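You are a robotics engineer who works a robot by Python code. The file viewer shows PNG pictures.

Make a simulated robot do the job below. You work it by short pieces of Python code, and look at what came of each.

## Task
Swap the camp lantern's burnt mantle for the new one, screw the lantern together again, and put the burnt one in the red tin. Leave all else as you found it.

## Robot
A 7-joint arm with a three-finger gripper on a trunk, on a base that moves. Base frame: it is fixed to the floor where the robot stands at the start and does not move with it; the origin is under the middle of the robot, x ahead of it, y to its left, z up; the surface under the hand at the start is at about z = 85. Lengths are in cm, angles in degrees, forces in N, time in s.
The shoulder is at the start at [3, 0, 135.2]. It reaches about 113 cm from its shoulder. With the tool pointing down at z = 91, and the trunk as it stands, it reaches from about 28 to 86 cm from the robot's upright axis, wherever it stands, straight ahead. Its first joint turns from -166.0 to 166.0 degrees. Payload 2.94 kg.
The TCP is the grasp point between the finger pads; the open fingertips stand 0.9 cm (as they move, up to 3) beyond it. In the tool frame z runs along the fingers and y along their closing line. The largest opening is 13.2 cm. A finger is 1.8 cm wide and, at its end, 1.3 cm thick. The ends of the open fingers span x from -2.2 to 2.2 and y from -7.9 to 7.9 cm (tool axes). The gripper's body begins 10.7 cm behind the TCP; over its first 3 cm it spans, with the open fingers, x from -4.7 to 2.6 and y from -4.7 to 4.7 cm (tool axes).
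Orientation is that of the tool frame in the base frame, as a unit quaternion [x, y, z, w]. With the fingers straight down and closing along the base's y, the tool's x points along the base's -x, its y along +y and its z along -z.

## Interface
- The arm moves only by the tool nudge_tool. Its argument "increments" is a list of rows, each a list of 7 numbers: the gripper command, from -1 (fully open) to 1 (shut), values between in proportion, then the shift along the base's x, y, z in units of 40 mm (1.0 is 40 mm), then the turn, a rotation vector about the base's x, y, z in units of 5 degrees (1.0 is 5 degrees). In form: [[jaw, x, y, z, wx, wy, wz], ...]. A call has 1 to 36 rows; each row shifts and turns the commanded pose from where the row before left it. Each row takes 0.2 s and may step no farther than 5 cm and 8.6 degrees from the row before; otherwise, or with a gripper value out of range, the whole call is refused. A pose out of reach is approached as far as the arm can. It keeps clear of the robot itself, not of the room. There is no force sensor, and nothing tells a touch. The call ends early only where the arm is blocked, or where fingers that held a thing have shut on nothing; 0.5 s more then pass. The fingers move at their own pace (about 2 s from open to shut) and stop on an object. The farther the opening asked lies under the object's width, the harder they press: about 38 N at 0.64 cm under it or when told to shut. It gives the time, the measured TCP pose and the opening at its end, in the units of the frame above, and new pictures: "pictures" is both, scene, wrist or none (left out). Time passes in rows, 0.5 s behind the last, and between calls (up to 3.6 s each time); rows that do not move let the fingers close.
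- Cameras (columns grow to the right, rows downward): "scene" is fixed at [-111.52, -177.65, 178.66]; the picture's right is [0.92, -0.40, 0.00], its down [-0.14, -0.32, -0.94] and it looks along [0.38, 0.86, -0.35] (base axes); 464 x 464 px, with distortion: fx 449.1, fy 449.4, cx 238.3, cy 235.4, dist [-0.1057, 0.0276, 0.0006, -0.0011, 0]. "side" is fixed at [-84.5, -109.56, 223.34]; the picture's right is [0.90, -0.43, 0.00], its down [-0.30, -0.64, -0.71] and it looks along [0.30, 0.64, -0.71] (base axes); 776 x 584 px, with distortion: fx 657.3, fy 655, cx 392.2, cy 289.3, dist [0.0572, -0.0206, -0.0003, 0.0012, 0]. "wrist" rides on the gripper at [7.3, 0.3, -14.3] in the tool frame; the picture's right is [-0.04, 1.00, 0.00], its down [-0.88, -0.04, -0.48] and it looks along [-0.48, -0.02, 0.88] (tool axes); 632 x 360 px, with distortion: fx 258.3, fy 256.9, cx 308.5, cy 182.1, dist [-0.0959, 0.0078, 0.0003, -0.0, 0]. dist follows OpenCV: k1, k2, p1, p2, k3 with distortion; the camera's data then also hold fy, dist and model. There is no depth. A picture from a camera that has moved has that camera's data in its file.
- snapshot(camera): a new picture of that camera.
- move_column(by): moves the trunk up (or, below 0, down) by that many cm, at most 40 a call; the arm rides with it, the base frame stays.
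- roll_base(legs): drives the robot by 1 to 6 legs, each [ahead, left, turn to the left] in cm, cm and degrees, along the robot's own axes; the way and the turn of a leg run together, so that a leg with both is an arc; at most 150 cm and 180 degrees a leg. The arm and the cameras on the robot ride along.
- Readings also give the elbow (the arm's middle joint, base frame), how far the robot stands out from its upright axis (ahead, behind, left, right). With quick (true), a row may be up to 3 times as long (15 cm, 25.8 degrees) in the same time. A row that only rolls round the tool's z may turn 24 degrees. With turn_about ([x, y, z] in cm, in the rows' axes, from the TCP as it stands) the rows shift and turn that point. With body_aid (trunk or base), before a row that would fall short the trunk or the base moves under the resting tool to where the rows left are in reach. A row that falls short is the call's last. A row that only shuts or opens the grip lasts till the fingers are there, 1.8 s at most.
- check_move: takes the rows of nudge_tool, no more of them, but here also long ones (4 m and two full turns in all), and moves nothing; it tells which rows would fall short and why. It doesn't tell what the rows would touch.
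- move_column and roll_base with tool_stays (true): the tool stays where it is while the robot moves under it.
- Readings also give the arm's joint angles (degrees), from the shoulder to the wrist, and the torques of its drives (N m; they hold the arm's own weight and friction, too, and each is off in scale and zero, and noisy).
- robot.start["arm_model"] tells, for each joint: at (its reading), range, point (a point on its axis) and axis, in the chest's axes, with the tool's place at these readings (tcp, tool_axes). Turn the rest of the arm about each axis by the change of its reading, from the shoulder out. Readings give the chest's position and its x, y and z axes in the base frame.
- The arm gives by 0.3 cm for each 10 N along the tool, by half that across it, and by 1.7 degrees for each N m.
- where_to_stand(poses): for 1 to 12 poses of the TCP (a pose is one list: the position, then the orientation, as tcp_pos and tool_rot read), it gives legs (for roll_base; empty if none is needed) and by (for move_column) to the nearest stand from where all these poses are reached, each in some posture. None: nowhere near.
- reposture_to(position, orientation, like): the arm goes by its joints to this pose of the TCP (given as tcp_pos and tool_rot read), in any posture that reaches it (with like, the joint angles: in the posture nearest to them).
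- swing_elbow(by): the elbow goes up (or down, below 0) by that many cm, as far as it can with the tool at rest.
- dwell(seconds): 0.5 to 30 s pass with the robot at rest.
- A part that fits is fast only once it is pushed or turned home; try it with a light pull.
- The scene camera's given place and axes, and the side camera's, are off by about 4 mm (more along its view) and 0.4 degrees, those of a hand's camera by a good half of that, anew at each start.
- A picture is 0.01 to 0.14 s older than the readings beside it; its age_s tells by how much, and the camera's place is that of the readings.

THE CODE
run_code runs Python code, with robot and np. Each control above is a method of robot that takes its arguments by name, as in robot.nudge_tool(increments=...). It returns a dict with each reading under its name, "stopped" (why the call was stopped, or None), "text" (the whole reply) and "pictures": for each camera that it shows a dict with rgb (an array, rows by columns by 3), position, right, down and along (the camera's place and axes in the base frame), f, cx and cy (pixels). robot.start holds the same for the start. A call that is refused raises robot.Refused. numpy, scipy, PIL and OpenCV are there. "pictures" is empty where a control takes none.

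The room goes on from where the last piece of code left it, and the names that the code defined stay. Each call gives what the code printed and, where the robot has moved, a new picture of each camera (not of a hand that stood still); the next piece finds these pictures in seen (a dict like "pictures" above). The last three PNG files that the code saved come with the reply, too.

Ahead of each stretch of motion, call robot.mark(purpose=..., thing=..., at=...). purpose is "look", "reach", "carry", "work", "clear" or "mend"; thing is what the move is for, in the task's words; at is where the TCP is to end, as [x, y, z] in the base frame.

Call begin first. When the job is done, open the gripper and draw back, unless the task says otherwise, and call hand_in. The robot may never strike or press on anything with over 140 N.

Request:
begin()

```text
The code runs in /workdir/runs/start0.
t: 0.0
tcp_pos: [52.62, -11.6, 119.33]
tool_rot: [-0.001, 1.0, 0.0, -0.001]
gripper_width: 13.19
joint angles: [13.3, 5.6, 30.6, 99.8, 0.1, 43.9, -13.4]
joint torques: [-1.02, -21.96, -20.56, -11.88, 0.2, 0.03, -0.19]
elbow: [21.04, -4.16, 172.86]
trunk travel left (down, up): [-41.6, 12.4]
robot x, y, heading: [0.02, -0.03, -0.2]
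stands out: [58.7, 27.0, 30.1, 27.0]
chest position: [0.5, -0.02, 135.13]
chest axes: [[1.0, 0.0, -0.004], [0.0, 1.0, -0.0002], [0.004, 0.0002, 1.0]]
at 0 s; pictures: scene, wrist, side
```

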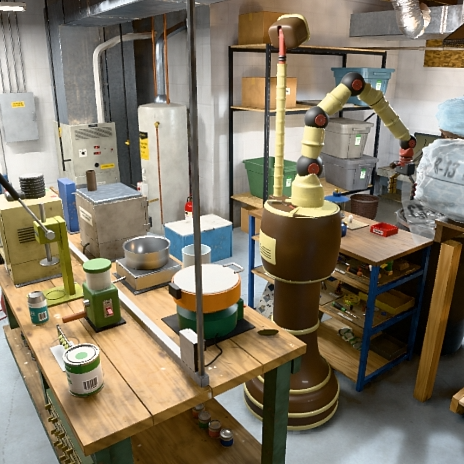

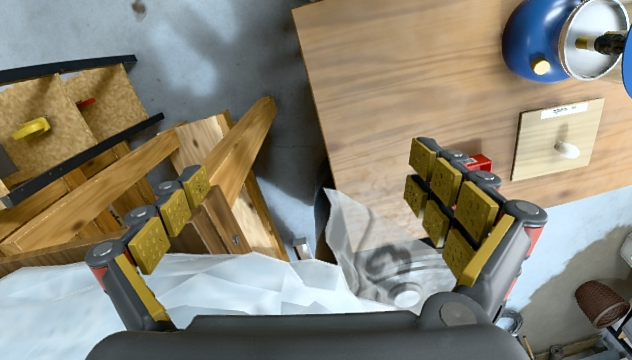

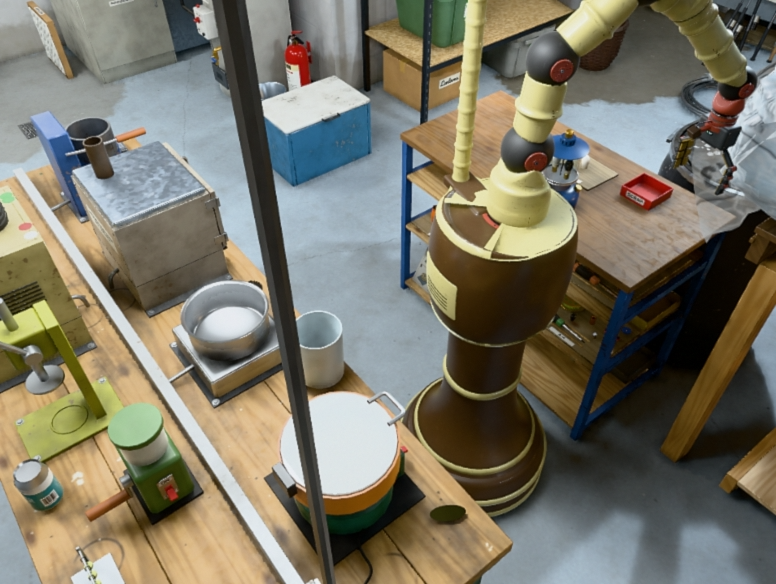

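```python
import cv2, json
from PIL import Image
print(robot.start.keys())
print(robot.start['arm_model'])
print(robot.start['text'])
P=robot.start['pictures']
for k,v in P.items():
    print(k,{a:(b if a!='rgb' else b.shape) for a,b in v.items()})
def save(im,name,box=None,s=3):
    if box: im=im[box[1]:box[3],box[0]:box[2]]
    im=cv2.resize(im,None,fx=s,fy=s,interpolation=cv2.INTER_CUBIC)
    Image.fromarray(im).save(name)
save(P['side']['rgb'],'a.png',(480,70,776,300),4)
save(P['wrist']['rgb'],'b.png',(330,0,632,260),4)
save(P['scene']['rgb'],'c.png',(300,130,464,300),6)
```

```text
dict_keys(['stopped', 'text', 't', 'tcp_pos', 'tool_rot', 'gripper_width', 'joint angles', 'joint torques', 'elbow', 'trunk travel left (down, up)', 'robot x, y, heading', 'stands out', 'chest position', 'chest axes', 'pictures', 'arm_model'])
{'at': [13.34, 5.55, 30.56, 99.78, 0.06, 43.94, -13.4], 'range': [[-164.0, 164.0], [-84.0, 118.0], [-26.0, 95.0], [2.0, 147.0], [-164.0, 164.0], [-115.0, 115.0], [-172.0, 172.0]], 'point': [[2.53, -0.02, -17.68], [2.45, -0.02, 0.12], [4.47, -0.52, 22.38], [20.5, -4.34, 38.06], [32.37, -7.15, 31.52], [51.46, -11.65, 11.44], [51.52, -11.65, 4.44]], 'axis': [[0.004, 0.0002, -1.0], [0.2307, 0.973, 0.0011], [0.2307, 0.973, 0.0011], [0.2307, 0.973, 0.0011], [0.6802, -0.1604, -0.7153], [0.2314, 0.9728, 0.0019], [0.0072, 0.0002, -1.0]], 'slides': [False, False, False, False, False, False, False], 'tcp': [51.66, -11.65, -15.36], 'tool_axes': [[-1.0, -0.0003, -0.0072], [-0.0003, 1.0, 0.0002], [0.0072, 0.0002, -1.0]]}
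t: 0.0
tcp_pos: [52.62, -11.6, 119.33]
tool_rot: [-0.001, 1.0, 0.0, -0.001]
gripper_width: 13.19
joint angles: [13.3, 5.6, 30.6, 99.8, 0.1, 43.9, -13.4]
joint torques: [-1.02, -21.96, -20.56, -11.88, 0.2, 0.03, -0.19]
elbow: [21.04, -4.16, 172.86]
trunk travel left (down, up): [-41.6, 12.4]
robot x, y, heading: [0.02, -0.03, -0.2]
stands out: [58.7, 27.0, 30.1, 27.0]
chest position: [0.5, -0.02, 135.13]
chest axes: [[1.0, 0.0, -0.004], [0.0, 1.0, -0.0002], [0.004, 0.0002, 1.0]]
scene {'position': array([-111.52, -177.65,  178.66]), 'right': array([ 0.9154, -0.4025,  0.    ]), 'down': array([-0.1404, -0.3193, -0.9372]), 'along': array([ 0.3772,  0.8579, -0.3488]), 'f': 449.1, 'cx': 238.3, 'cy': 235.4, 'fy': 449.4, 'dist': array([-0.1057,  0.0276,  0.0006, -0.0011,  0.    ]), 'model': 'radial', 'age_s': 0.134, 'rgb': (464, 464, 3)}
wrist {'position': array([ 45.35, -11.17, 133.68]), 'right': array([ 4.050e-02,  9.992e-01, -3.000e-04]), 'down': array([ 0.8788, -0.0355,  0.4759]), 'along': array([ 0.4755, -0.0195, -0.8795]), 'f': 258.3, 'cx': 308.5, 'cy': 182.1, 'fy': 256.9, 'dist': array([-0.0959,  0.0078,  0.0003, -0.    ,  0.    ]), 'model': 'radial', 'age_s': 0.115, 'rgb': (360, 632, 3)}
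side {'position': array([ -84.5 , -109.56,  223.34]), 'right': array([ 0.903 , -0.4296,  0.    ]), 'down': array([-0.3033, -0.6374, -0.7083]), 'along': array([ 0.3043,  0.6396, -0.7059]), 'f': 657.3, 'cx': 392.2, 'cy': 289.3, 'fy': 655.0, 'dist': array([ 0.0572, -0.0206, -0.0003,  0.0012,  0.    ]), 'model': 'radial', 'age_s': 0.139, 'rgb': (584, 776, 3)}
at 0 s; pictures: a.png, b.png, c.png
```

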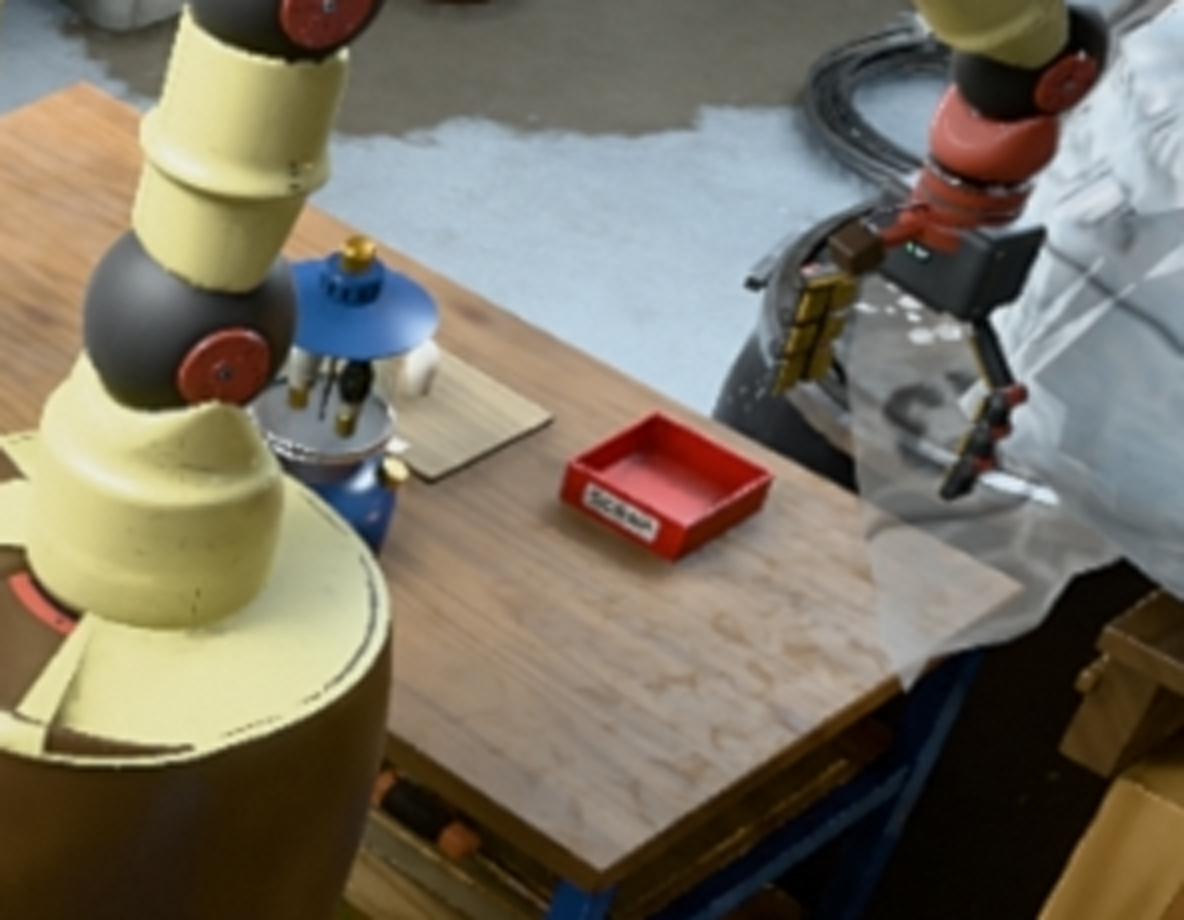

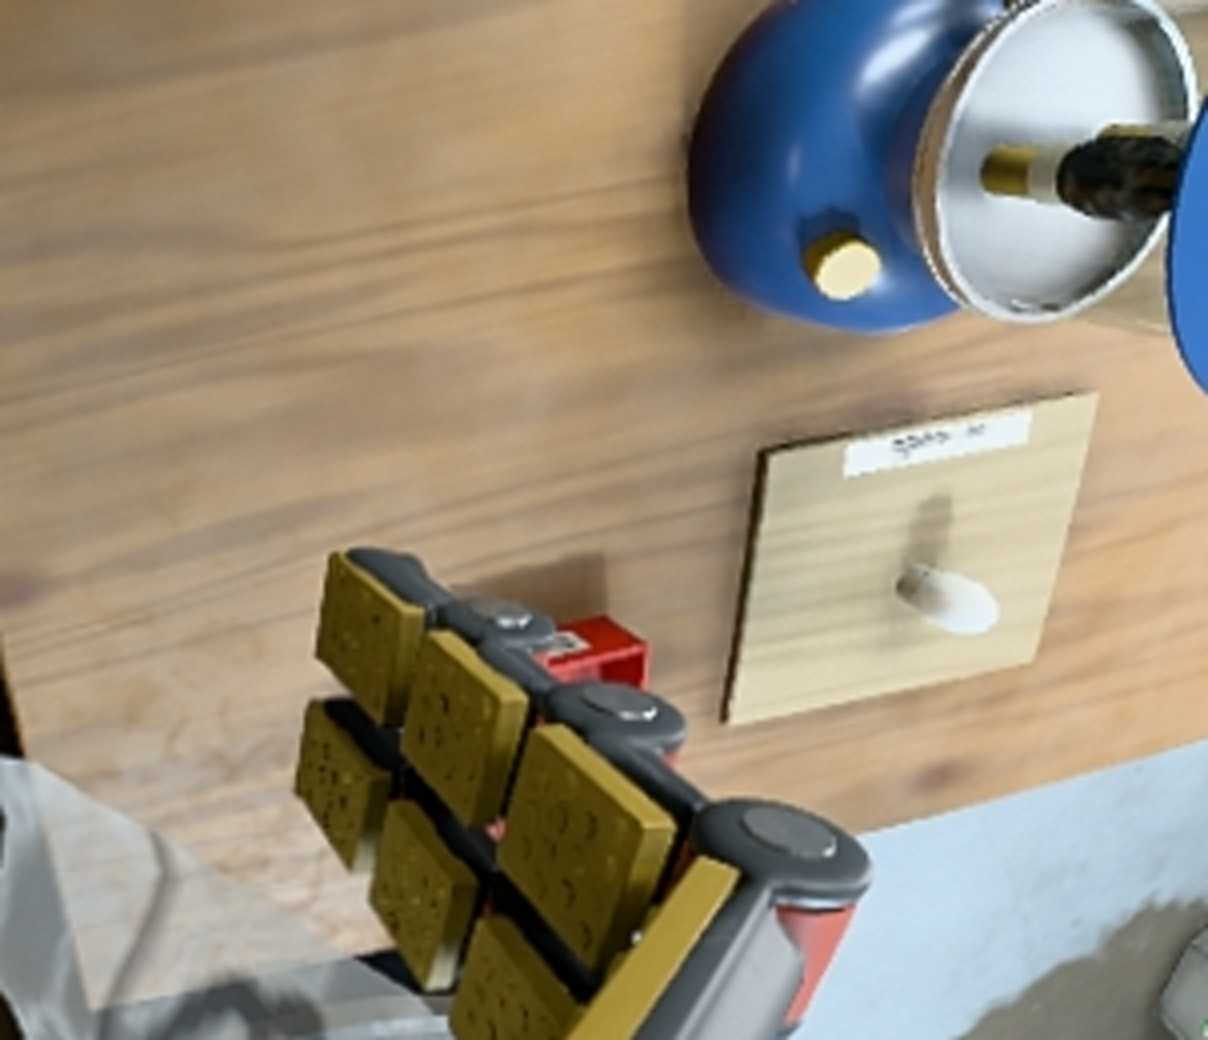

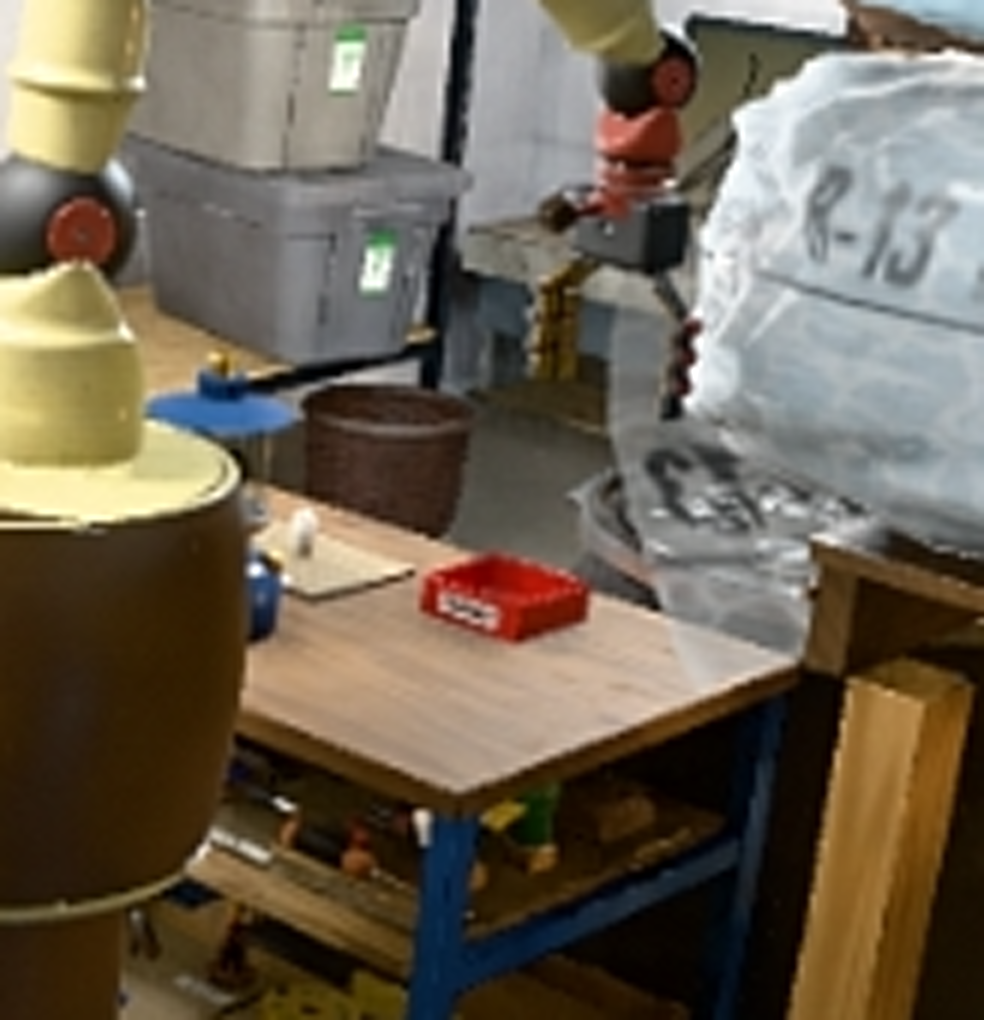

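```python
from scipy.spatial.transform import Rotation as Rot
def KD(c): return np.array([[c['f'],0,c['cx']],[0,c.get('fy',c['f']),c['cy']],[0,0,1.]]),np.array(c['dist'],float)
def RM(c): return np.array([c['right'],c['down'],c['along']],float)
def ray(c,uv):
    K,D=KD(c)
    p=cv2.undistortPointsIter(np.array([[uv]],float),K,D,None,None,(3,100,1e-9))[0,0]
    d=RM(c).T@np.array([p[0],p[1],1.]); return np.array(c['position'],float),d/np.linalg.norm(d)
def proj(c,X):
    K,D=KD(c); X=np.atleast_2d(np.array(X,float))
    Xc=(X-c['position'])@RM(c).T
    return cv2.projectPoints(Xc,np.zeros(3),np.zeros(3),K,D)[0][:,0,:]
def onz(c,uv,z):
    o,d=ray(c,uv); return o+d*(z-o[2])/d[2]
def tri(obs):
    A=np.zeros((3,3));b=np.zeros(3)
    for c,uv in obs:
        o,d=ray(c,uv);M=np.eye(3)-np.outer(d,d);A+=M;b+=M@o
    X=np.linalg.solve(A,b)
    return X.round(2),[ (proj(c,X)[0]-uv).round(1) for c,uv in obs]
S,W,C=P['side'],P['wrist'],P['scene']
def sa(x,y): return (480+(x+.5)/4-.5,70+(y+.5)/4-.5)
def wb(x,y): return (330+(x+.5)/4-.5,(y+.5)/4-.5)
def cc(x,y): return (300+(x+.5)/6-.5,130+(y+.5)/6-.5)
print('nut',tri([(S,sa(358,250)),(C,cc(220,362))]))
print('table corner near',tri([(S,sa(603,870)),(C,cc(460,795)),(W,(292,9))]))
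print('table corner far',tri([(S,sa(1020,585)),(C,cc(803,662)),(W,wb(92,1008))]))
print('board corner',tri([(S,sa(432,480)),(C,cc(308,598)),(W,wb(762,452))]))
print('board corner2',tri([(S,sa(552,418)),(C,cc(415,568)),(W,wb(730,722))]))
print('tin corner',tri([(S,sa(570,462)),(C,cc(425,575)),(W,wb(645,645))]))
print('fill cap',tri([(S,sa(394,468)),(W,wb(846,266))]))
print('burnt',tri([(S,sa(354,382)),(W,wb(1125,178))]))
print('burner base',tri([(S,sa(344,432)),(W,wb(990,170))]))
print('new',tri([(S,sa(422,362)),(W,wb(965,605)),(C,cc(303,527))]))
save(S['rgb'],'a.png',(530,115,630,215),10)
save(W['rgb'],'b.png',(490,0,632,180),6)
```

```text
nut (array([ 41.39,  28.82, 113.5 ]), [array([-1. ,  0.2]), array([ 0.5, -0.1])])
table corner near (array([ 39.22, -13.55,  85.2 ]), [array([-0.6, -0.8]), array([0.8, 0.4]), array([ 0.4, -1.5])])
table corner far (array([91.65, -1.97, 85.49]), [array([ 0.6, -0.4]), array([-0.1,  0.1]), array([ 0. , -0.5])])
board corner (array([56.71, 30.41, 86.14]), [array([-0.9, -0.6]), array([1.6, 0.7]), array([ 3.3, -2.2])])
board corner2 (array([71.58, 32.61, 86.82]), [array([ 0.2, -1. ]), array([0.6, 0.5]), array([ 1.2, -1.6])])
tin corner (array([65.43, 23.79, 89.69]), [array([ 0.1, -0.9]), array([0.8, 0.5]), array([ 1.6, -1.9])])
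fill cap (array([47.89, 25.59, 93.  ]), [array([0.1, 0.2]), array([ 0.6, -0. ])])
burnt (array([ 43.92,  28.3 , 101.14]), [array([-0. , -0.2]), array([-0.6, -0.1])])
burner base (array([43.98, 28.06, 96.18]), [array([0.1, 0.4]), array([1.1, 0.1])])
new (array([63.75, 41.89, 89.48]), [array([-0.1, -1.1]), array([ 1.3, -1.6]), array([0.7, 0.6])])
at 0 s; pictures: a.png, b.png
```

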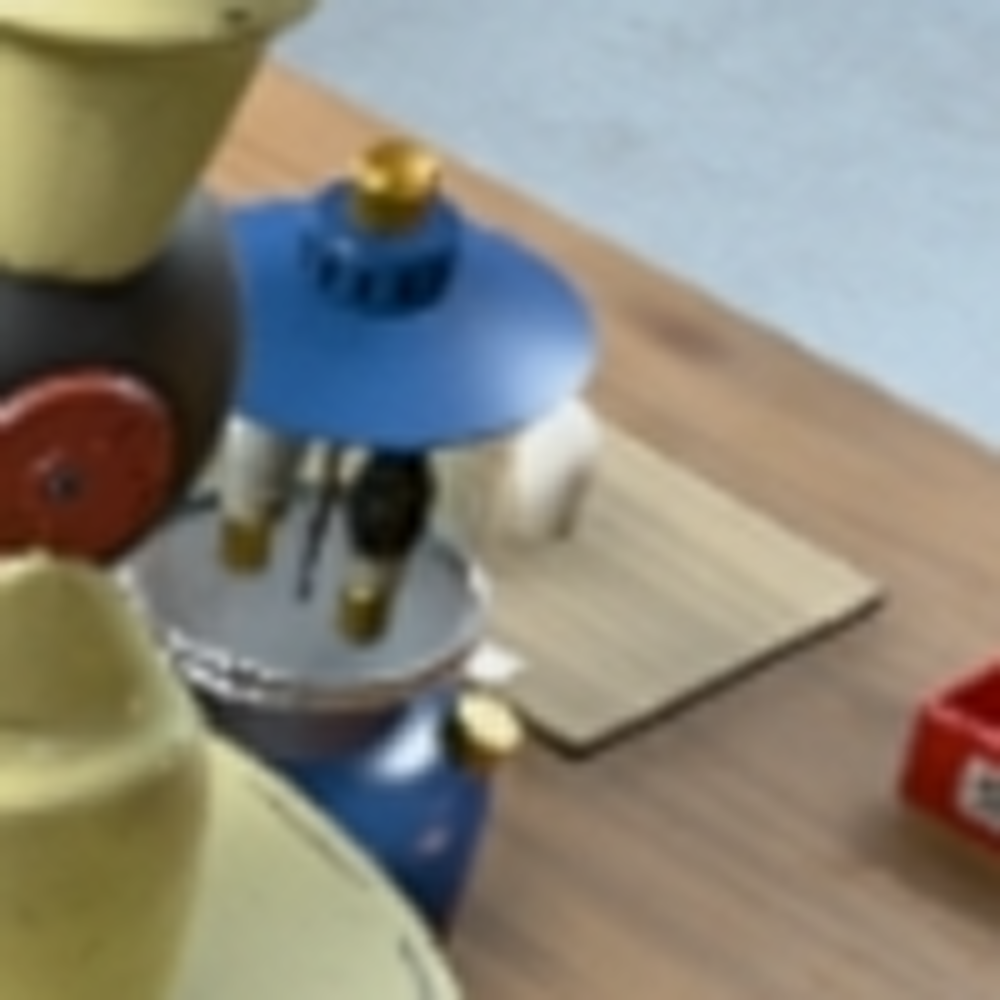

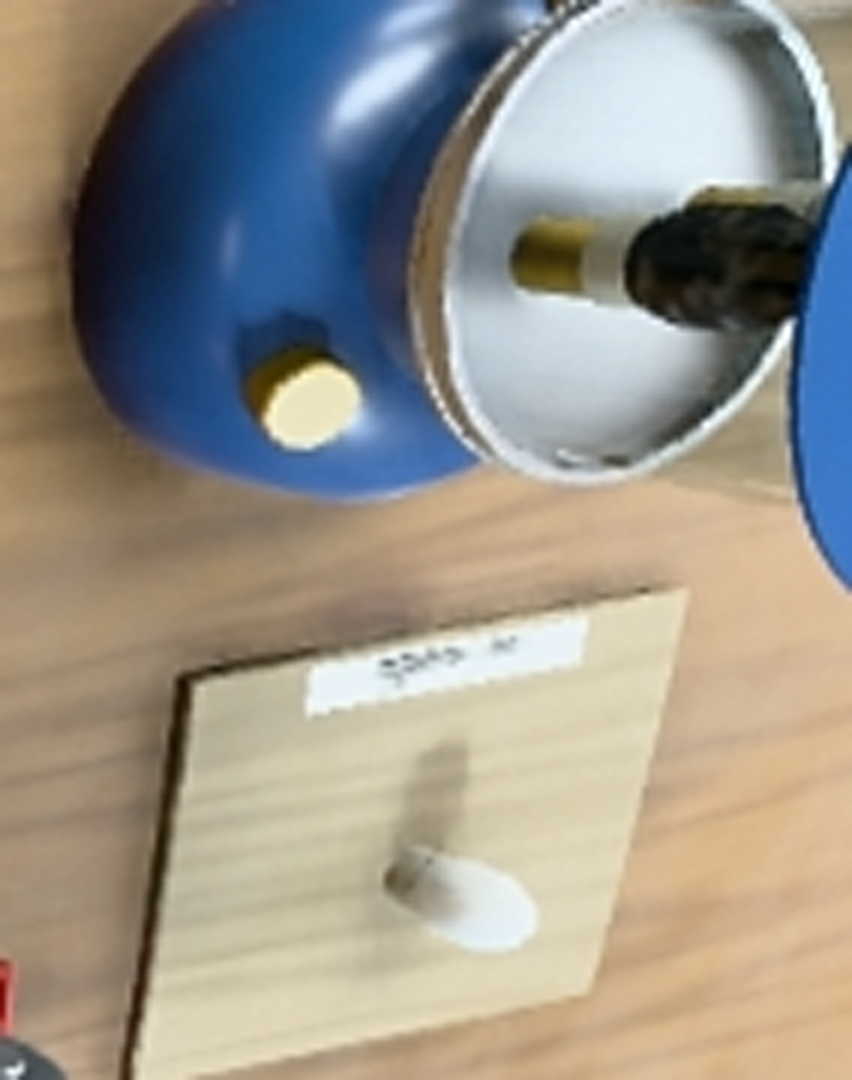

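```python
R0=np.diag([-1.,1,-1])
def Rdown(psi): return Rot.from_euler('z',psi,degrees=True)*Rot.from_matrix(R0)
def jaw(w): return float(np.clip(1-2*w/13.2,-1,1))
st=dict(p=np.array(robot.start['tcp_pos'],float),R=Rot.from_quat(robot.start['tool_rot']),w=13.2)
LOG=[]
def show(r):
    Rm=Rot.from_quat(r['tool_rot']).as_matrix()
    print('t',r['t'],'stop',r['stopped'],'tcp',r['tcp_pos'],'w',r['gripper_width'],'yaw %.1f'%np.degrees(np.arctan2(-Rm[0,1],Rm[1,1])),'z',Rm[:,2].round(3))
    print('   q',r['joint angles'],'tau',r['joint torques'],'cmd',st['p'].round(2))
def plan(wps,s0=None):
    # wps: list of dict(p,R,w,v(cm/row),a(deg/row),n, rv)
    s=dict(s0 or st); rows=[]
    for wp in wps:
        p=np.array(wp.get('p',s['p']),float); w=wp.get('w',s['w'])
        if 'rv' in wp: rv=np.array(wp['rv'],float)
        else: rv=np.degrees((wp.get('R',s['R'])*s['R'].inv()).as_rotvec())
        d=p-s['p']
        n=int(max(wp.get('n',1),np.ceil(np.linalg.norm(d)/wp.get('v',3.5)-1e-6),np.ceil(np.linalg.norm(rv)/wp.get('a',8.4)-1e-6)))
        for i in range(n):
            wi=s['w']+(w-s['w'])*(i+1)/n
            rows.append([jaw(wi)]+list(d/n/4)+list(rv/n/5))
        s=dict(p=p,R=Rot.from_rotvec(np.radians(rv))*s['R'],w=w)
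    return [[float(x) for x in r] for r in rows],s
def go(wps,pictures='wrist',**kw):
    rows,s=plan(wps)
    for i in range(0,len(rows),36):
        last=i+36>=len(rows)
        k=dict(kw)
        if last and pictures: k['pictures']=pictures
        r=robot.nudge_tool(increments=rows[i:i+36],**k)
        LOG.append(r)
        if r['stopped']:
            print('STOPPED',r['text']); st.update(p=np.array(r['tcp_pos'],float),R=Rot.from_quat(r['tool_rot']),w=s['w']); show(r); return r
    st.update(s); show(r); return r
def chk(wps):
    rows,s=plan(wps); print(len(rows),robot.check_move(increments=rows[:36])['text'])
robot.mark(purpose='reach',thing="lantern's top nut",at=[42,13,123])
r=go([dict(p=[42,13,123],R=Rdown(0),w=5.5)])
W1=r['pictures']['wrist']
print(r['text'])
save(W1['rgb'],'a.png',None,2)
```

```text
t 2.8 stop None tcp [42.04, 13.02, 123.16] w 5.53 yaw -0.0 z [-0.002  0.    -1.   ]
   q [-18.4, -9.0, 30.8, 113.5, 0.1, 44.6, 18.5] tau [-1.0, -15.47, -18.94, -12.24, 0.23, -0.03, -0.18] cmd [ 42.  13. 123.]
t: 2.8
tcp_pos: [42.04, 13.02, 123.16]
tool_rot: [0.0, 1.0, 0.0, -0.001]
gripper_width: 5.53
joint angles: [-18.4, -9.0, 30.8, 113.5, 0.1, 44.6, 18.5]
joint torques: [-1.0, -15.47, -18.94, -12.24, 0.23, -0.03, -0.18]
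elbow: [11.18, 2.81, 176.36]
joints allow a turn about the tool's z of: [150.0, -190.0]
trunk travel left (down, up): [-41.6, 12.4]
robot x, y, heading: [0.02, -0.03, -0.2]
stands out: [48.2, 27.0, 30.4, 27.0]
chest position: [0.26, 0.31, 135.07]
chest axes: [[1.0, 0.0, -0.0027], [-0.0001, 1.0, -0.0018], [0.0027, 0.0018, 1.0]]
at 3 s; pictures: scene, wrist, side, a.png
```

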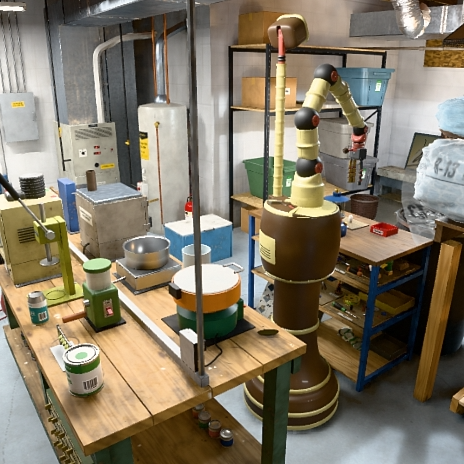

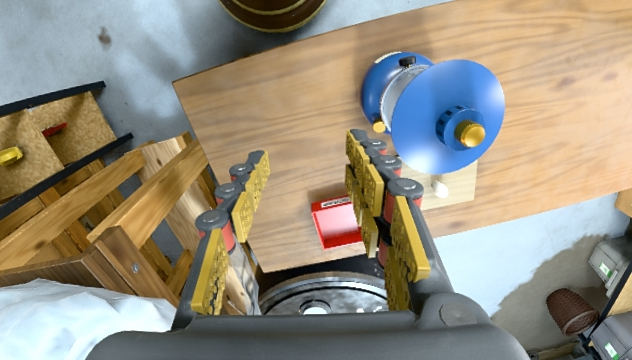

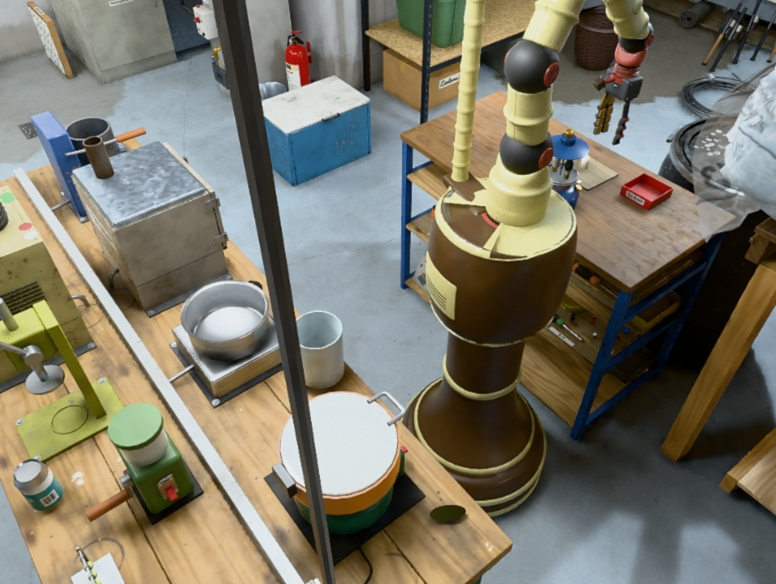

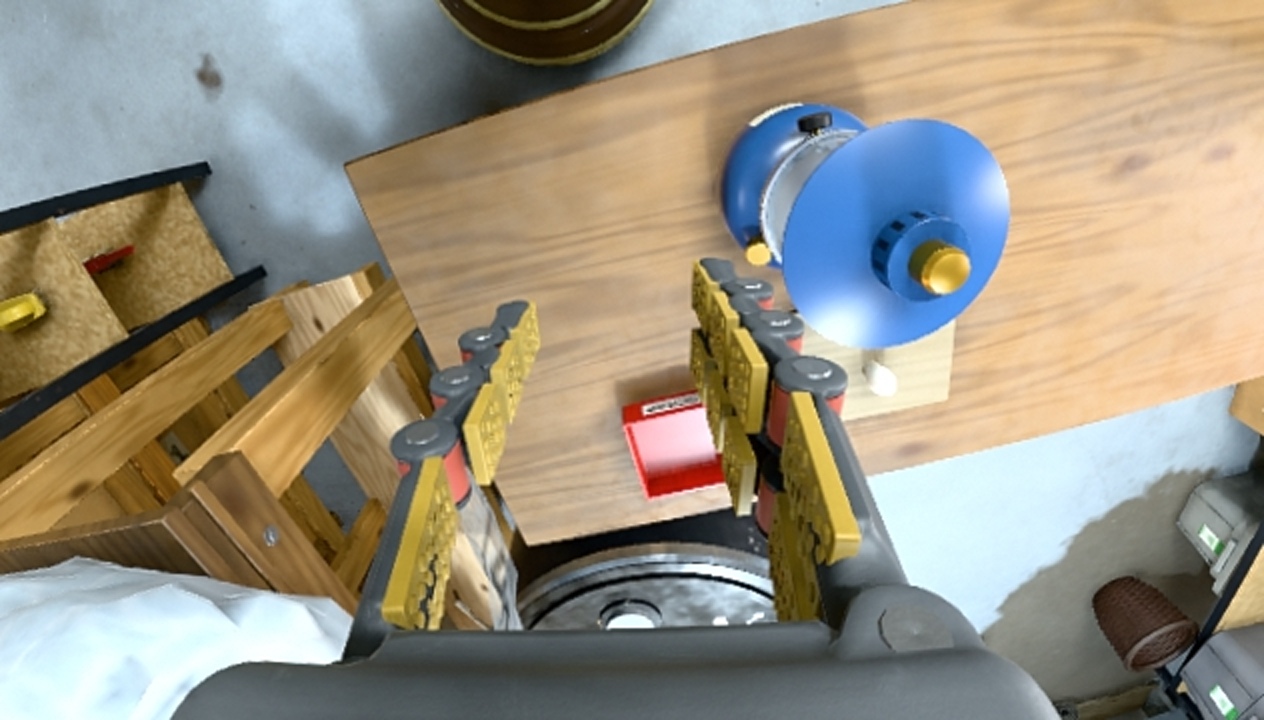

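```python
S1=seen['side'];C1=seen['scene']
def grid(c,name,box,s=8,step=10,pts=None,curves=None):
    im=c['rgb'][box[1]:box[3],box[0]:box[2]]
    im=np.ascontiguousarray(cv2.resize(im,None,fx=s,fy=s,interpolation=cv2.INTER_CUBIC))
    T=lambda u,v:(int(round((u-box[0]+.5)*s-.5)),int(round((v-box[1]+.5)*s-.5)))
    for u in range(-(-box[0]//step)*step,box[2],step):
        x=T(u,0)[0]; cv2.line(im,(x,0),(x,8),(255,0,0),1); cv2.putText(im,str(u),(x-12,20),0,.4,(255,0,0),1)
        for v in range(-(-box[1]//step)*step,box[3],step): cv2.circle(im,T(u,v),1,(255,0,255),-1)
    for v in range(-(-box[1]//step)*step,box[3],step):
        y=T(0,v)[1]; cv2.line(im,(0,y),(8,y),(255,0,0),1); cv2.putText(im,str(v),(10,y+4),0,.4,(255,0,0),1)
    if pts is not None:
        for uv in proj(c,pts): cv2.drawMarker(im,T(*uv),(0,255,0),0,10,1)
    for cu in curves or []:
        q=np.array([T(*uv) for uv in proj(c,cu)],np.int32); cv2.polylines(im,[q],False,(0,255,0),1,cv2.LINE_AA)
    if name: Image.fromarray(im).save(name)
    return im
def circ(x,y,z,r,n=90):
    t=np.linspace(0,2*np.pi,n); return np.c_[x+r*np.cos(t),y+r*np.sin(t),z+0*t]
grid(W1,'a.png',(350,40,515,205),7)
grid(W1,'b.png',(190,115,440,265),5)
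grid(S1,'c.png',(540,50,660,200),7)
```

```text
at 3 s; pictures: a.png, b.png, c.png
```

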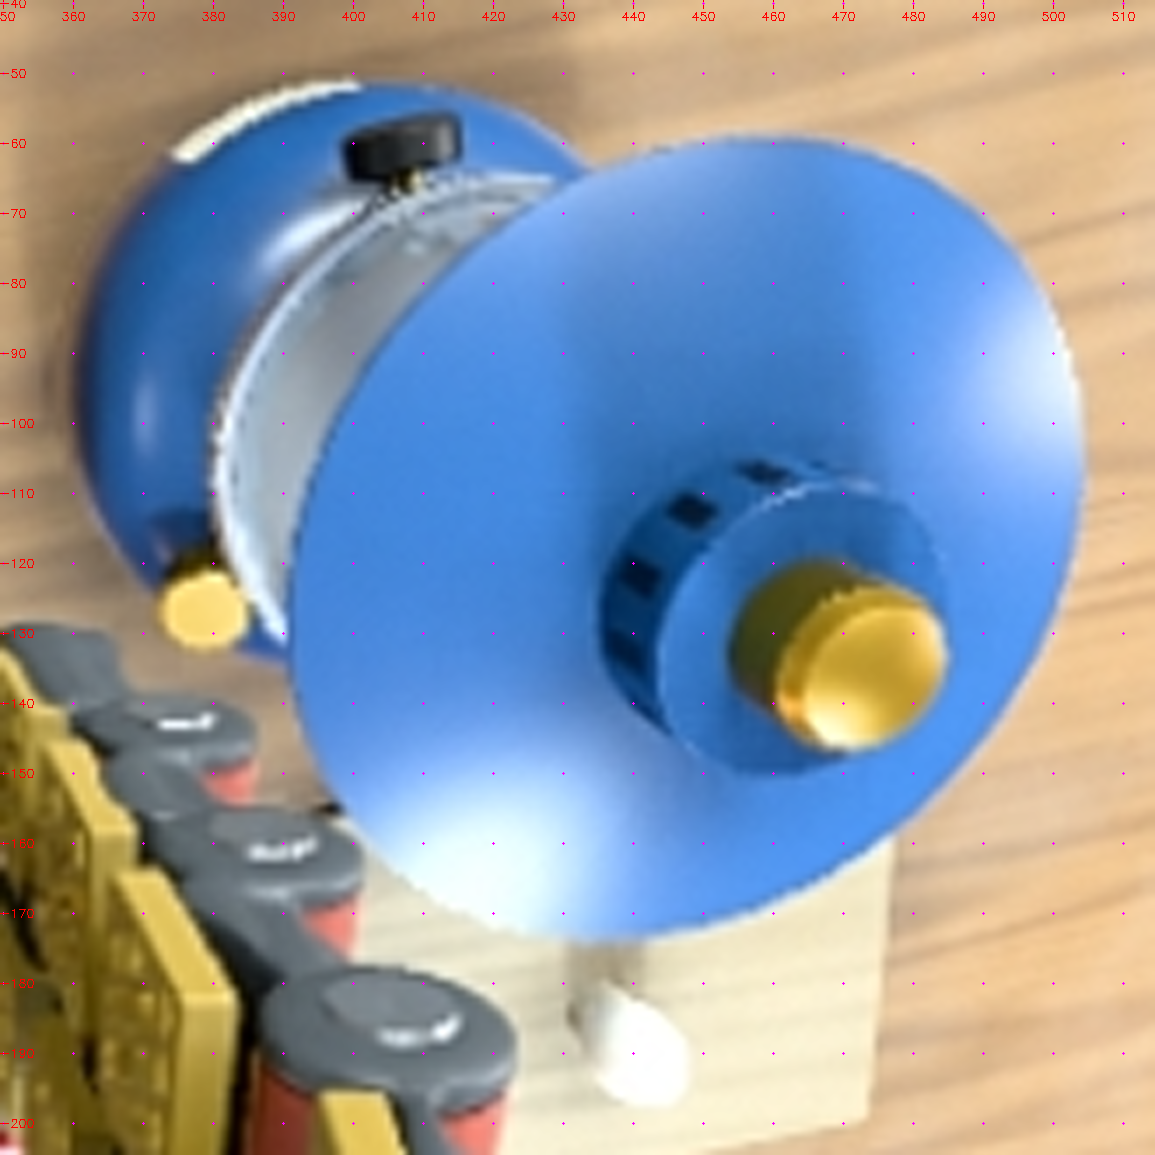

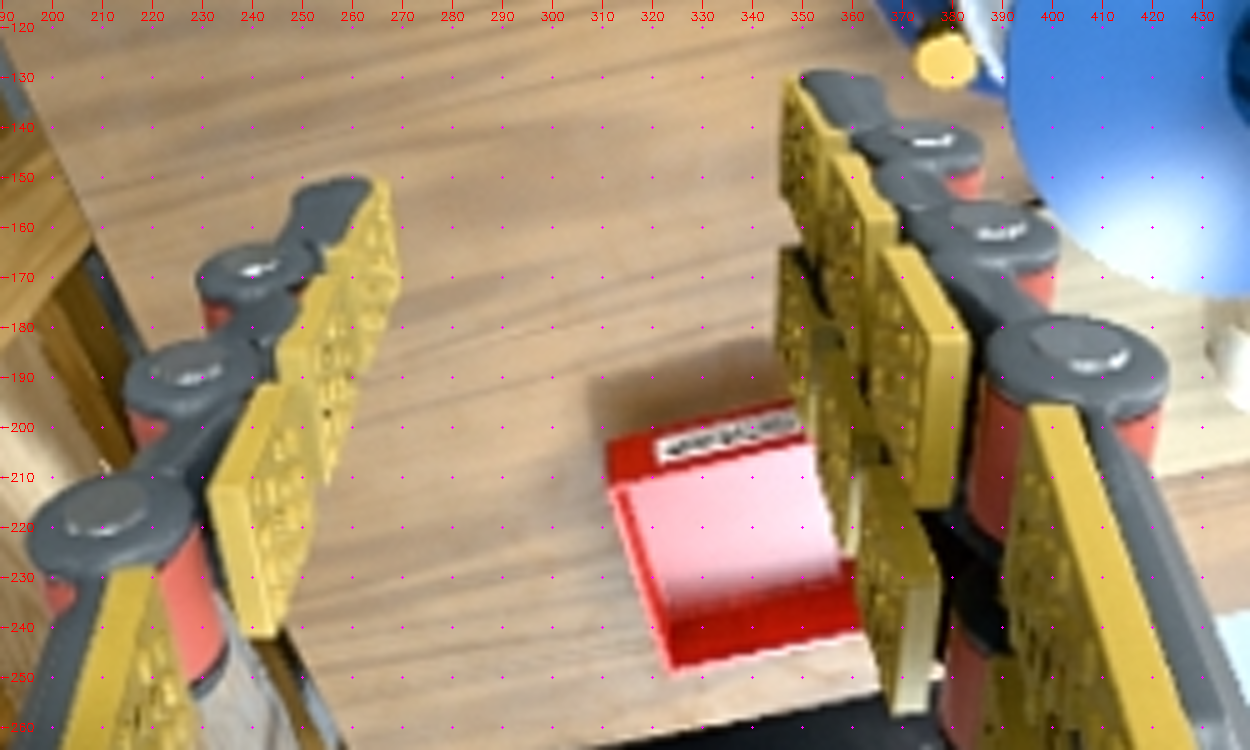

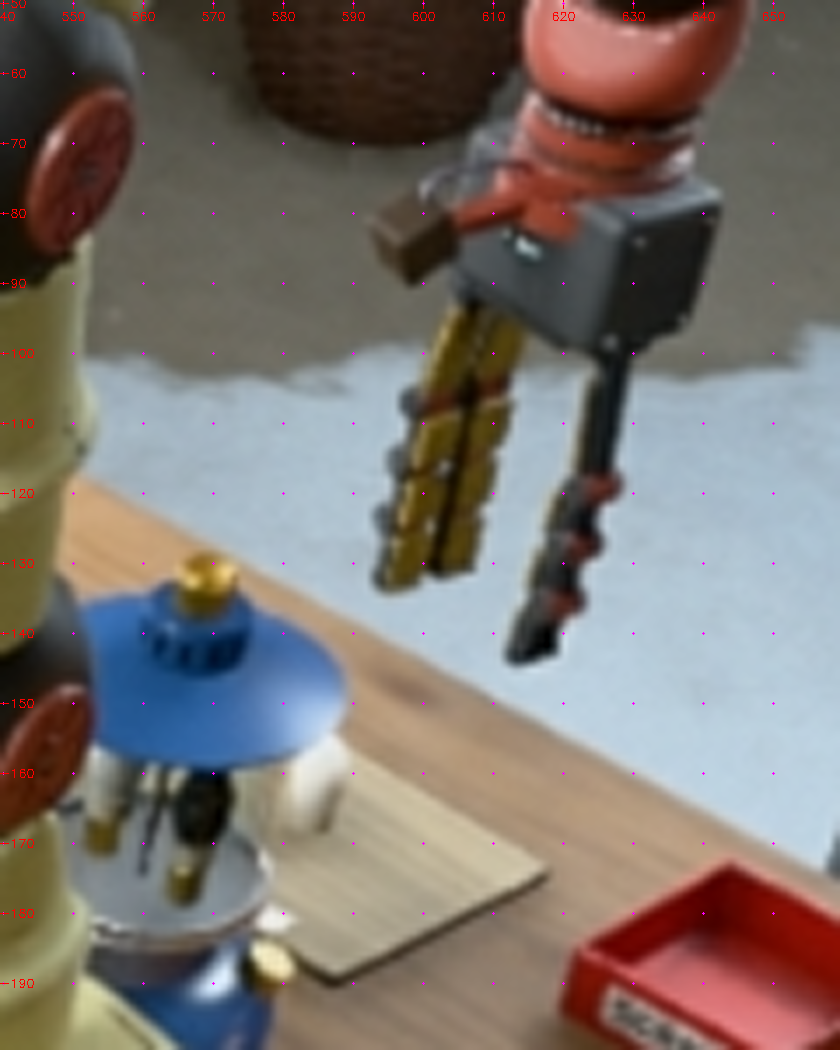

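```python
def toolcam(c,r):
    Rm=Rot.from_quat(r['tool_rot']).as_matrix(); d=dict(c)
    d['position']=Rm.T@(c['position']-np.array(r['tcp_pos']))
    for k in('right','down','along'): d[k]=Rm.T@c[k]
    return d
r1=r
T1=toolcam(W1,r1); print({k:T1[k].round(4) for k in('position','right','down','along')})
def onax(c,uv,ax,val):
    o,d=ray(c,uv); return o+d*(val-o[ax])/d[ax]
for uv,x in [((267,150.5),.9),((269.5,173),-.9),((346,130),2.2),((345.5,154),.4),((345,164),-.4),((345,187),-2.2)]:
    print(uv,onax(T1,uv,0,x).round(2),onax(T1,uv,1,2.77*np.sign(uv[0]-308)).round(2))
print('nut top',tri([(W1,(474,136)),(S,(569.3,131))]))
print('fill',tri([(W1,(378.5,126.5)),(W,wb(846,266))]),tri([(W1,(378.5,126.5)),(W,wb(846,266)),(S,sa(394,468))]))
print('corner',tri([(W1,(172,82.5)),(W,(292,9))]))
print('new',tri([(W1,(442,190)),(W,wb(965,605))]))
hood=[(391,130),(393,110),(400,93.5),(410,81),(420,72.5),(440,62),(460,59),(480,63.5),(490,70.5),(500,85),(504.3,105),(500,129.5),(490,146),(480,157),(460,168.5),(440,173.5),(420,172),(400,160),(393,145)]
from scipy.optimize import least_squares
def fitc(c,pts,z):
    X=np.array([onz(c,p,z)[:2] for p in pts])
    f=least_squares(lambda q:np.hypot(*(X-q[:2]).T)-q[2],[*X.mean(0),3])
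    return f.x.round(2),np.std(f.fun).round(3)
for z in (106,107,108,109): print(z,fitc(W1,hood,z))
cap=[(443.5,133),(446,122.5),(453,114),(466,108.7),(476,110.5),(483,118),(485,126),(460,150),(450,147),(445,141)]
for z in (110,111,112): print(z,fitc(W1,cap,z))
nb=[(453.7,133),(456,126),(461,121.3),(468,119.5),(455,138)]
for z in (110,111,112): print(z,fitc(W1,nb,z))
nt=[(460.5,137),(463,129),(468,124.5),(474,123),(481,125.5),(484.8,133),(481,142),(472,146.8),(464,144.5)]
for z in (112,112.5,113): print(z,fitc(W1,nt,z))
```

```text
{'position': array([  7.3387,   0.46  , -14.3254]), 'right': array([-0.0443,  0.999 ,  0.001 ]), 'down': array([-0.8784, -0.0386, -0.4762]), 'along': array([-0.4757, -0.022 ,  0.8794])}
(267, 150.5) [ 0.9  -2.73  2.45] [ 0.82 -2.77  2.66]
(269.5, 173) [-0.9  -2.77  2.54] [-0.89 -2.77  2.52]
(346, 130) [2.2  2.7  2.25] [2.03 2.77 2.79]
(345.5, 154) [0.4  2.72 2.44] [0.26 2.77 2.78]
(345, 164) [-0.4   2.71  2.5 ] [-0.6   2.77  2.93]
(345, 187) [-2.2   2.73  2.32] [-2.37  2.77  2.61]
nut top (array([ 43.42,  30.5 , 112.45]), [array([ 1. , -0.4]), array([0.3, 0.2])])
fill (array([47.88, 25.15, 93.36]), [array([-0., -0.]), array([0., 0.])]) (array([47.84, 25.33, 93.2 ]), [array([ 0.8, -0.5]), array([ 0.3, -0.2]), array([0.6, 0.2])])
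corner (array([ 39.34, -13.65,  85.3 ]), [array([0.4, 0.5]), array([-0.3, -0.6])])
new (array([64.02, 41.72, 89.39]), [array([0.2, 0.4]), array([-0.2, -0.5])])
106 (array([43.71, 30.78,  7.51]), np.float64(0.063))
107 (array([43.43, 30.24,  7.27]), np.float64(0.061))
108 (array([43.14, 29.69,  7.03]), np.float64(0.059))
109 (array([42.86, 29.14,  6.79]), np.float64(0.057))
110 (array([43.55, 30.66,  2.43]), np.float64(0.042))
111 (array([43.23, 30.03,  2.35]), np.float64(0.04))
112 (array([42.91, 29.41,  2.26]), np.float64(0.039))
110 (array([43.66, 30.77,  1.31]), np.float64(0.002))
111 (array([43.34, 30.15,  1.26]), np.float64(0.002))
112 (array([43.01, 29.52,  1.21]), np.float64(0.002))
112 (array([43.52, 30.51,  1.36]), np.float64(0.057))
112.5 (array([43.34, 30.18,  1.33]), np.float64(0.056))
113 (array([43.17, 29.85,  1.3 ]), np.float64(0.055))
at 3 s; pictures: none, as the robot has not moved
```

```python
robot.mark(purpose='reach',thing="lantern's top nut",at=[43.4,30.2,117.5])
wp=[dict(p=[43.4,30.2,120],rv=[0,0,-108],w=5.5),dict(p=[43.4,30.2,117.5],rv=[0,0,-16])]
chk(wp)
r=go(wp); r2=r
W2=r['pictures']['wrist']
print(r['text'])
grid(W2,'a.png',(190,30,440,230),5)
```

```text
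15 every row is in reach
t 6.9 stop None tcp [43.43, 30.22, 117.66] w 5.53 yaw -123.9 z [-0.001  0.002 -1.   ]
   q [-36.7, 5.6, 31.9, 100.6, 0.4, 41.7, 160.5] tau [0.32, -22.5, -20.96, -12.06, 0.17, -0.02, -0.23] cmd [ 43.4  30.2 117.5]
t: 6.9
tcp_pos: [43.43, 30.22, 117.66]
tool_rot: [0.883, 0.47, 0.0, -0.001]
gripper_width: 5.53
joint angles: [-36.7, 5.6, 31.9, 100.6, 0.4, 41.7, 160.5]
joint torques: [0.32, -22.5, -20.96, -12.06, 0.17, -0.02, -0.23]
elbow: [18.27, 11.15, 172.68]
joints allow a turn about the tool's z of: [10.0, -330.0]
trunk travel left (down, up): [-41.6, 12.4]
robot x, y, heading: [0.02, -0.03, -0.2]
stands out: [50.1, 27.0, 38.5, 27.0]
chest position: [0.41, 0.48, 135.01]
chest axes: [[1.0, 0.0, -0.0035], [0.0, 1.0, -0.0031], [0.0035, 0.0031, 1.0]]
at 7 s; pictures: scene, wrist, side, a.png
```

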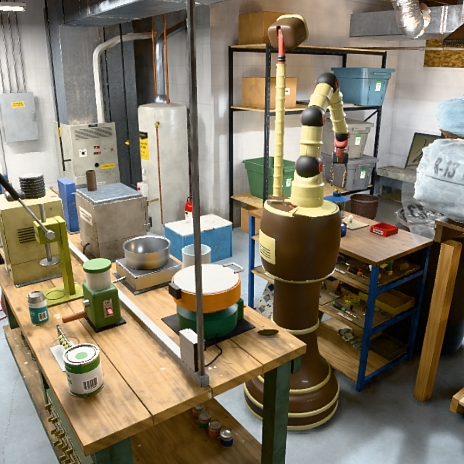

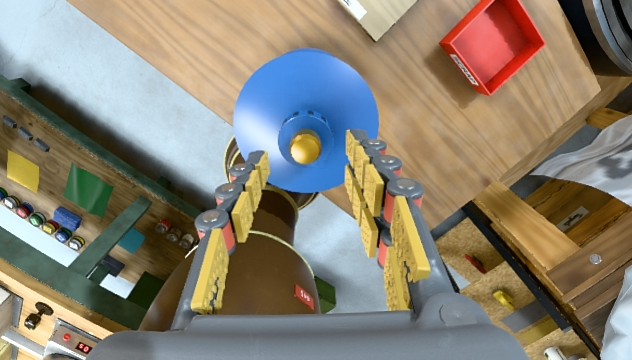

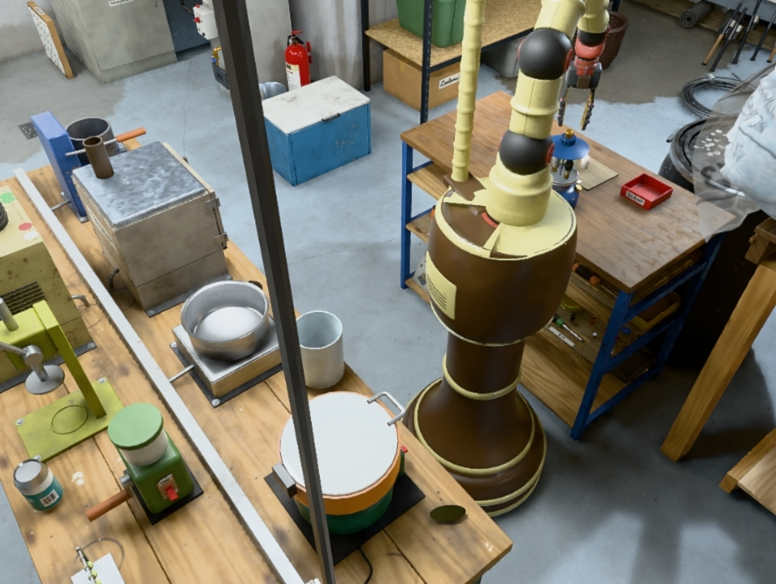

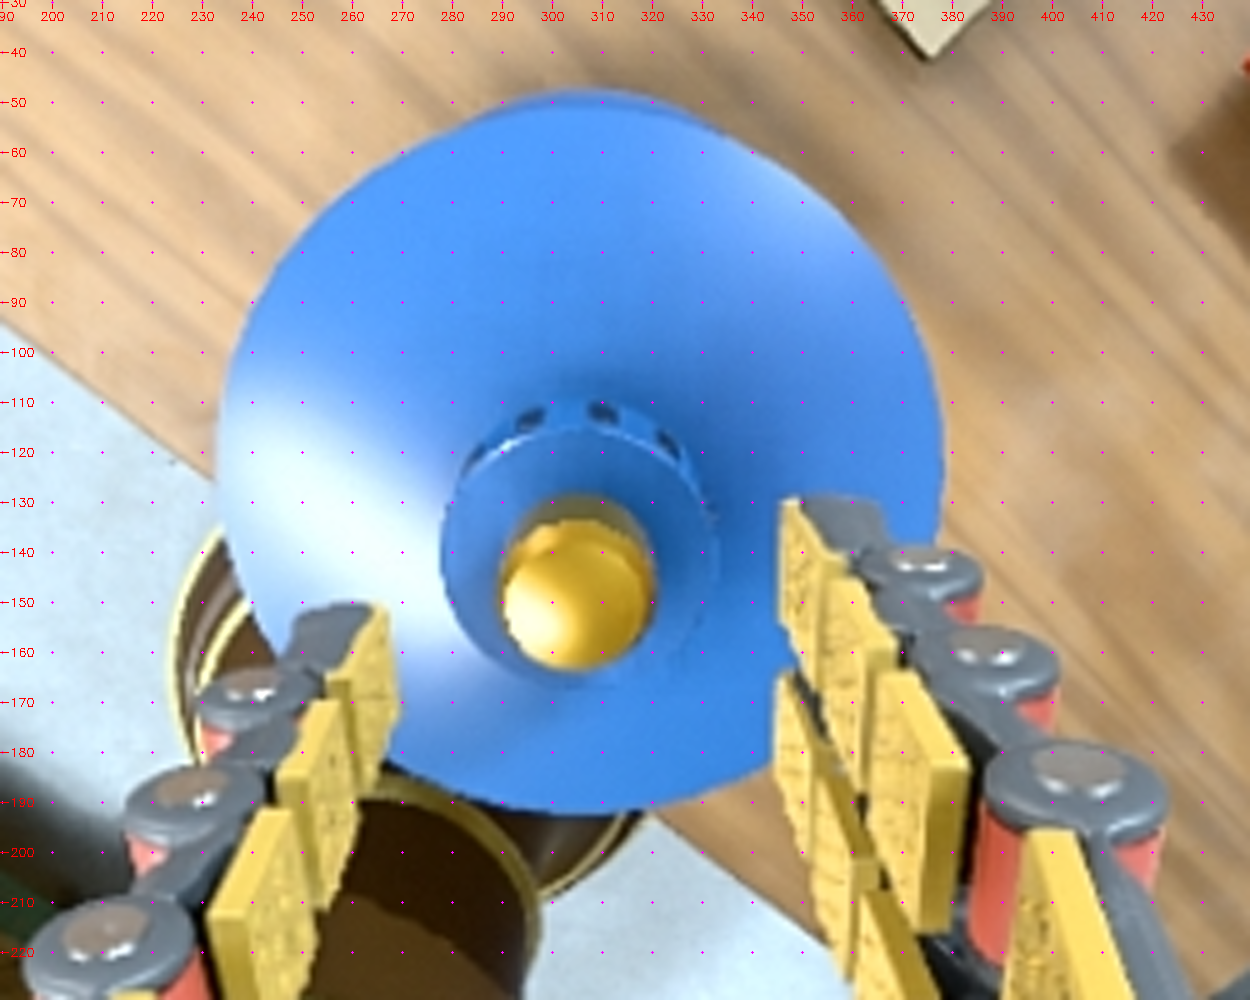

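```python
hood2=[(232.7,120),(235,100),(243,85),(260,66.5),(280,55.5),(305,50.5),(340,59),(360,74.5),(370,89),(377,109),(378.3,122),(340,184.5),(320,191.3),(300,192),(280,188),(243,156),(236,141)]
cap2=[(277.7,140),(281,126.5),(290,118.5),(305,114.7),(320,118.5),(330,128),(333,141),(330,153),(320,163),(305,167),(290,163),(280,151)]
nt2=[(289.6,149),(292,140),(298,135),(305,133.4),(313,135.5),(319,142),(320.5,149),(317,158),(305,164),(293,159)]
nb2=[(293,135.5),(298,130.5),(305.5,128.5),(313,130.5),(318,135.5)]
def fitcs(obs,z0,fix=None):
    def res(q):
        out=[]
        for c,pts in obs:
            X=np.array([onz(c,p,q[2])[:2] for p in pts]); out+=list(np.hypot(*(X-q[:2]).T)-q[3])
        return out
    X=np.array([onz(obs[0][0],p,z0)[:2] for p in obs[0][1]])
    f=least_squares(res,[*X.mean(0),z0,2]); return f.x.round(2),np.std(f.fun).round(3)
print(fitcs([(W1,hood),(W2,hood2)],107))
print(fitcs([(W1,cap),(W2,cap2)],111))
print(fitcs([(W1,nt),(W2,nt2)],112))
print(fitcs([(W1,nb),(W2,nb2)],111))
for z in (106,107): print(z,fitc(W2,hood2,z))
for z in (110,111): print(z,fitc(W2,cap2,z))
for z in (112,113): print(z,fitc(W2,nt2,z))
print('far corner',tri([(W2,(600,93)),(W1,(263,272.5)),(W,wb(92,1008))]))
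print('board corner',tri([(W2,(376,41)),(W,wb(768,455))]))
grid(W2,'a.png',(270,100,340,175),12)
grid(W2,'b.png',(420,0,620,120),5)
```

```text
(array([ 43.1 ,  30.19, 107.35,   7.2 ]), np.float64(0.204))
(array([ 43.06,  30.22, 110.87,   2.39]), np.float64(0.176))
(array([ 43.07,  30.23, 112.65,   1.3 ]), np.float64(0.179))
(array([ 43.08,  30.11, 111.58,   1.43]), np.float64(0.149))
106 (array([42.59, 30.04,  7.59]), np.float64(0.042))
107 (array([42.79, 30.27,  7.3 ]), np.float64(0.041))
110 (array([42.67, 30.09,  2.51]), np.float64(0.024))
111 (array([42.89, 30.37,  2.39]), np.float64(0.023))
112 (array([42.72, 30.16,  1.33]), np.float64(0.031))
113 (array([42.96, 30.46,  1.26]), np.float64(0.029))
far corner (array([91.36, -2.05, 85.72]), [array([ 1.9, -0.1]), array([ 0.2, -0.5]), array([-0.1, -0.7])])
board corner (array([57.17, 30.6 , 85.65]), [array([ 1.4, -0.9]), array([ 0.2, -1.3])])
at 7 s; pictures: a.png, b.png
```

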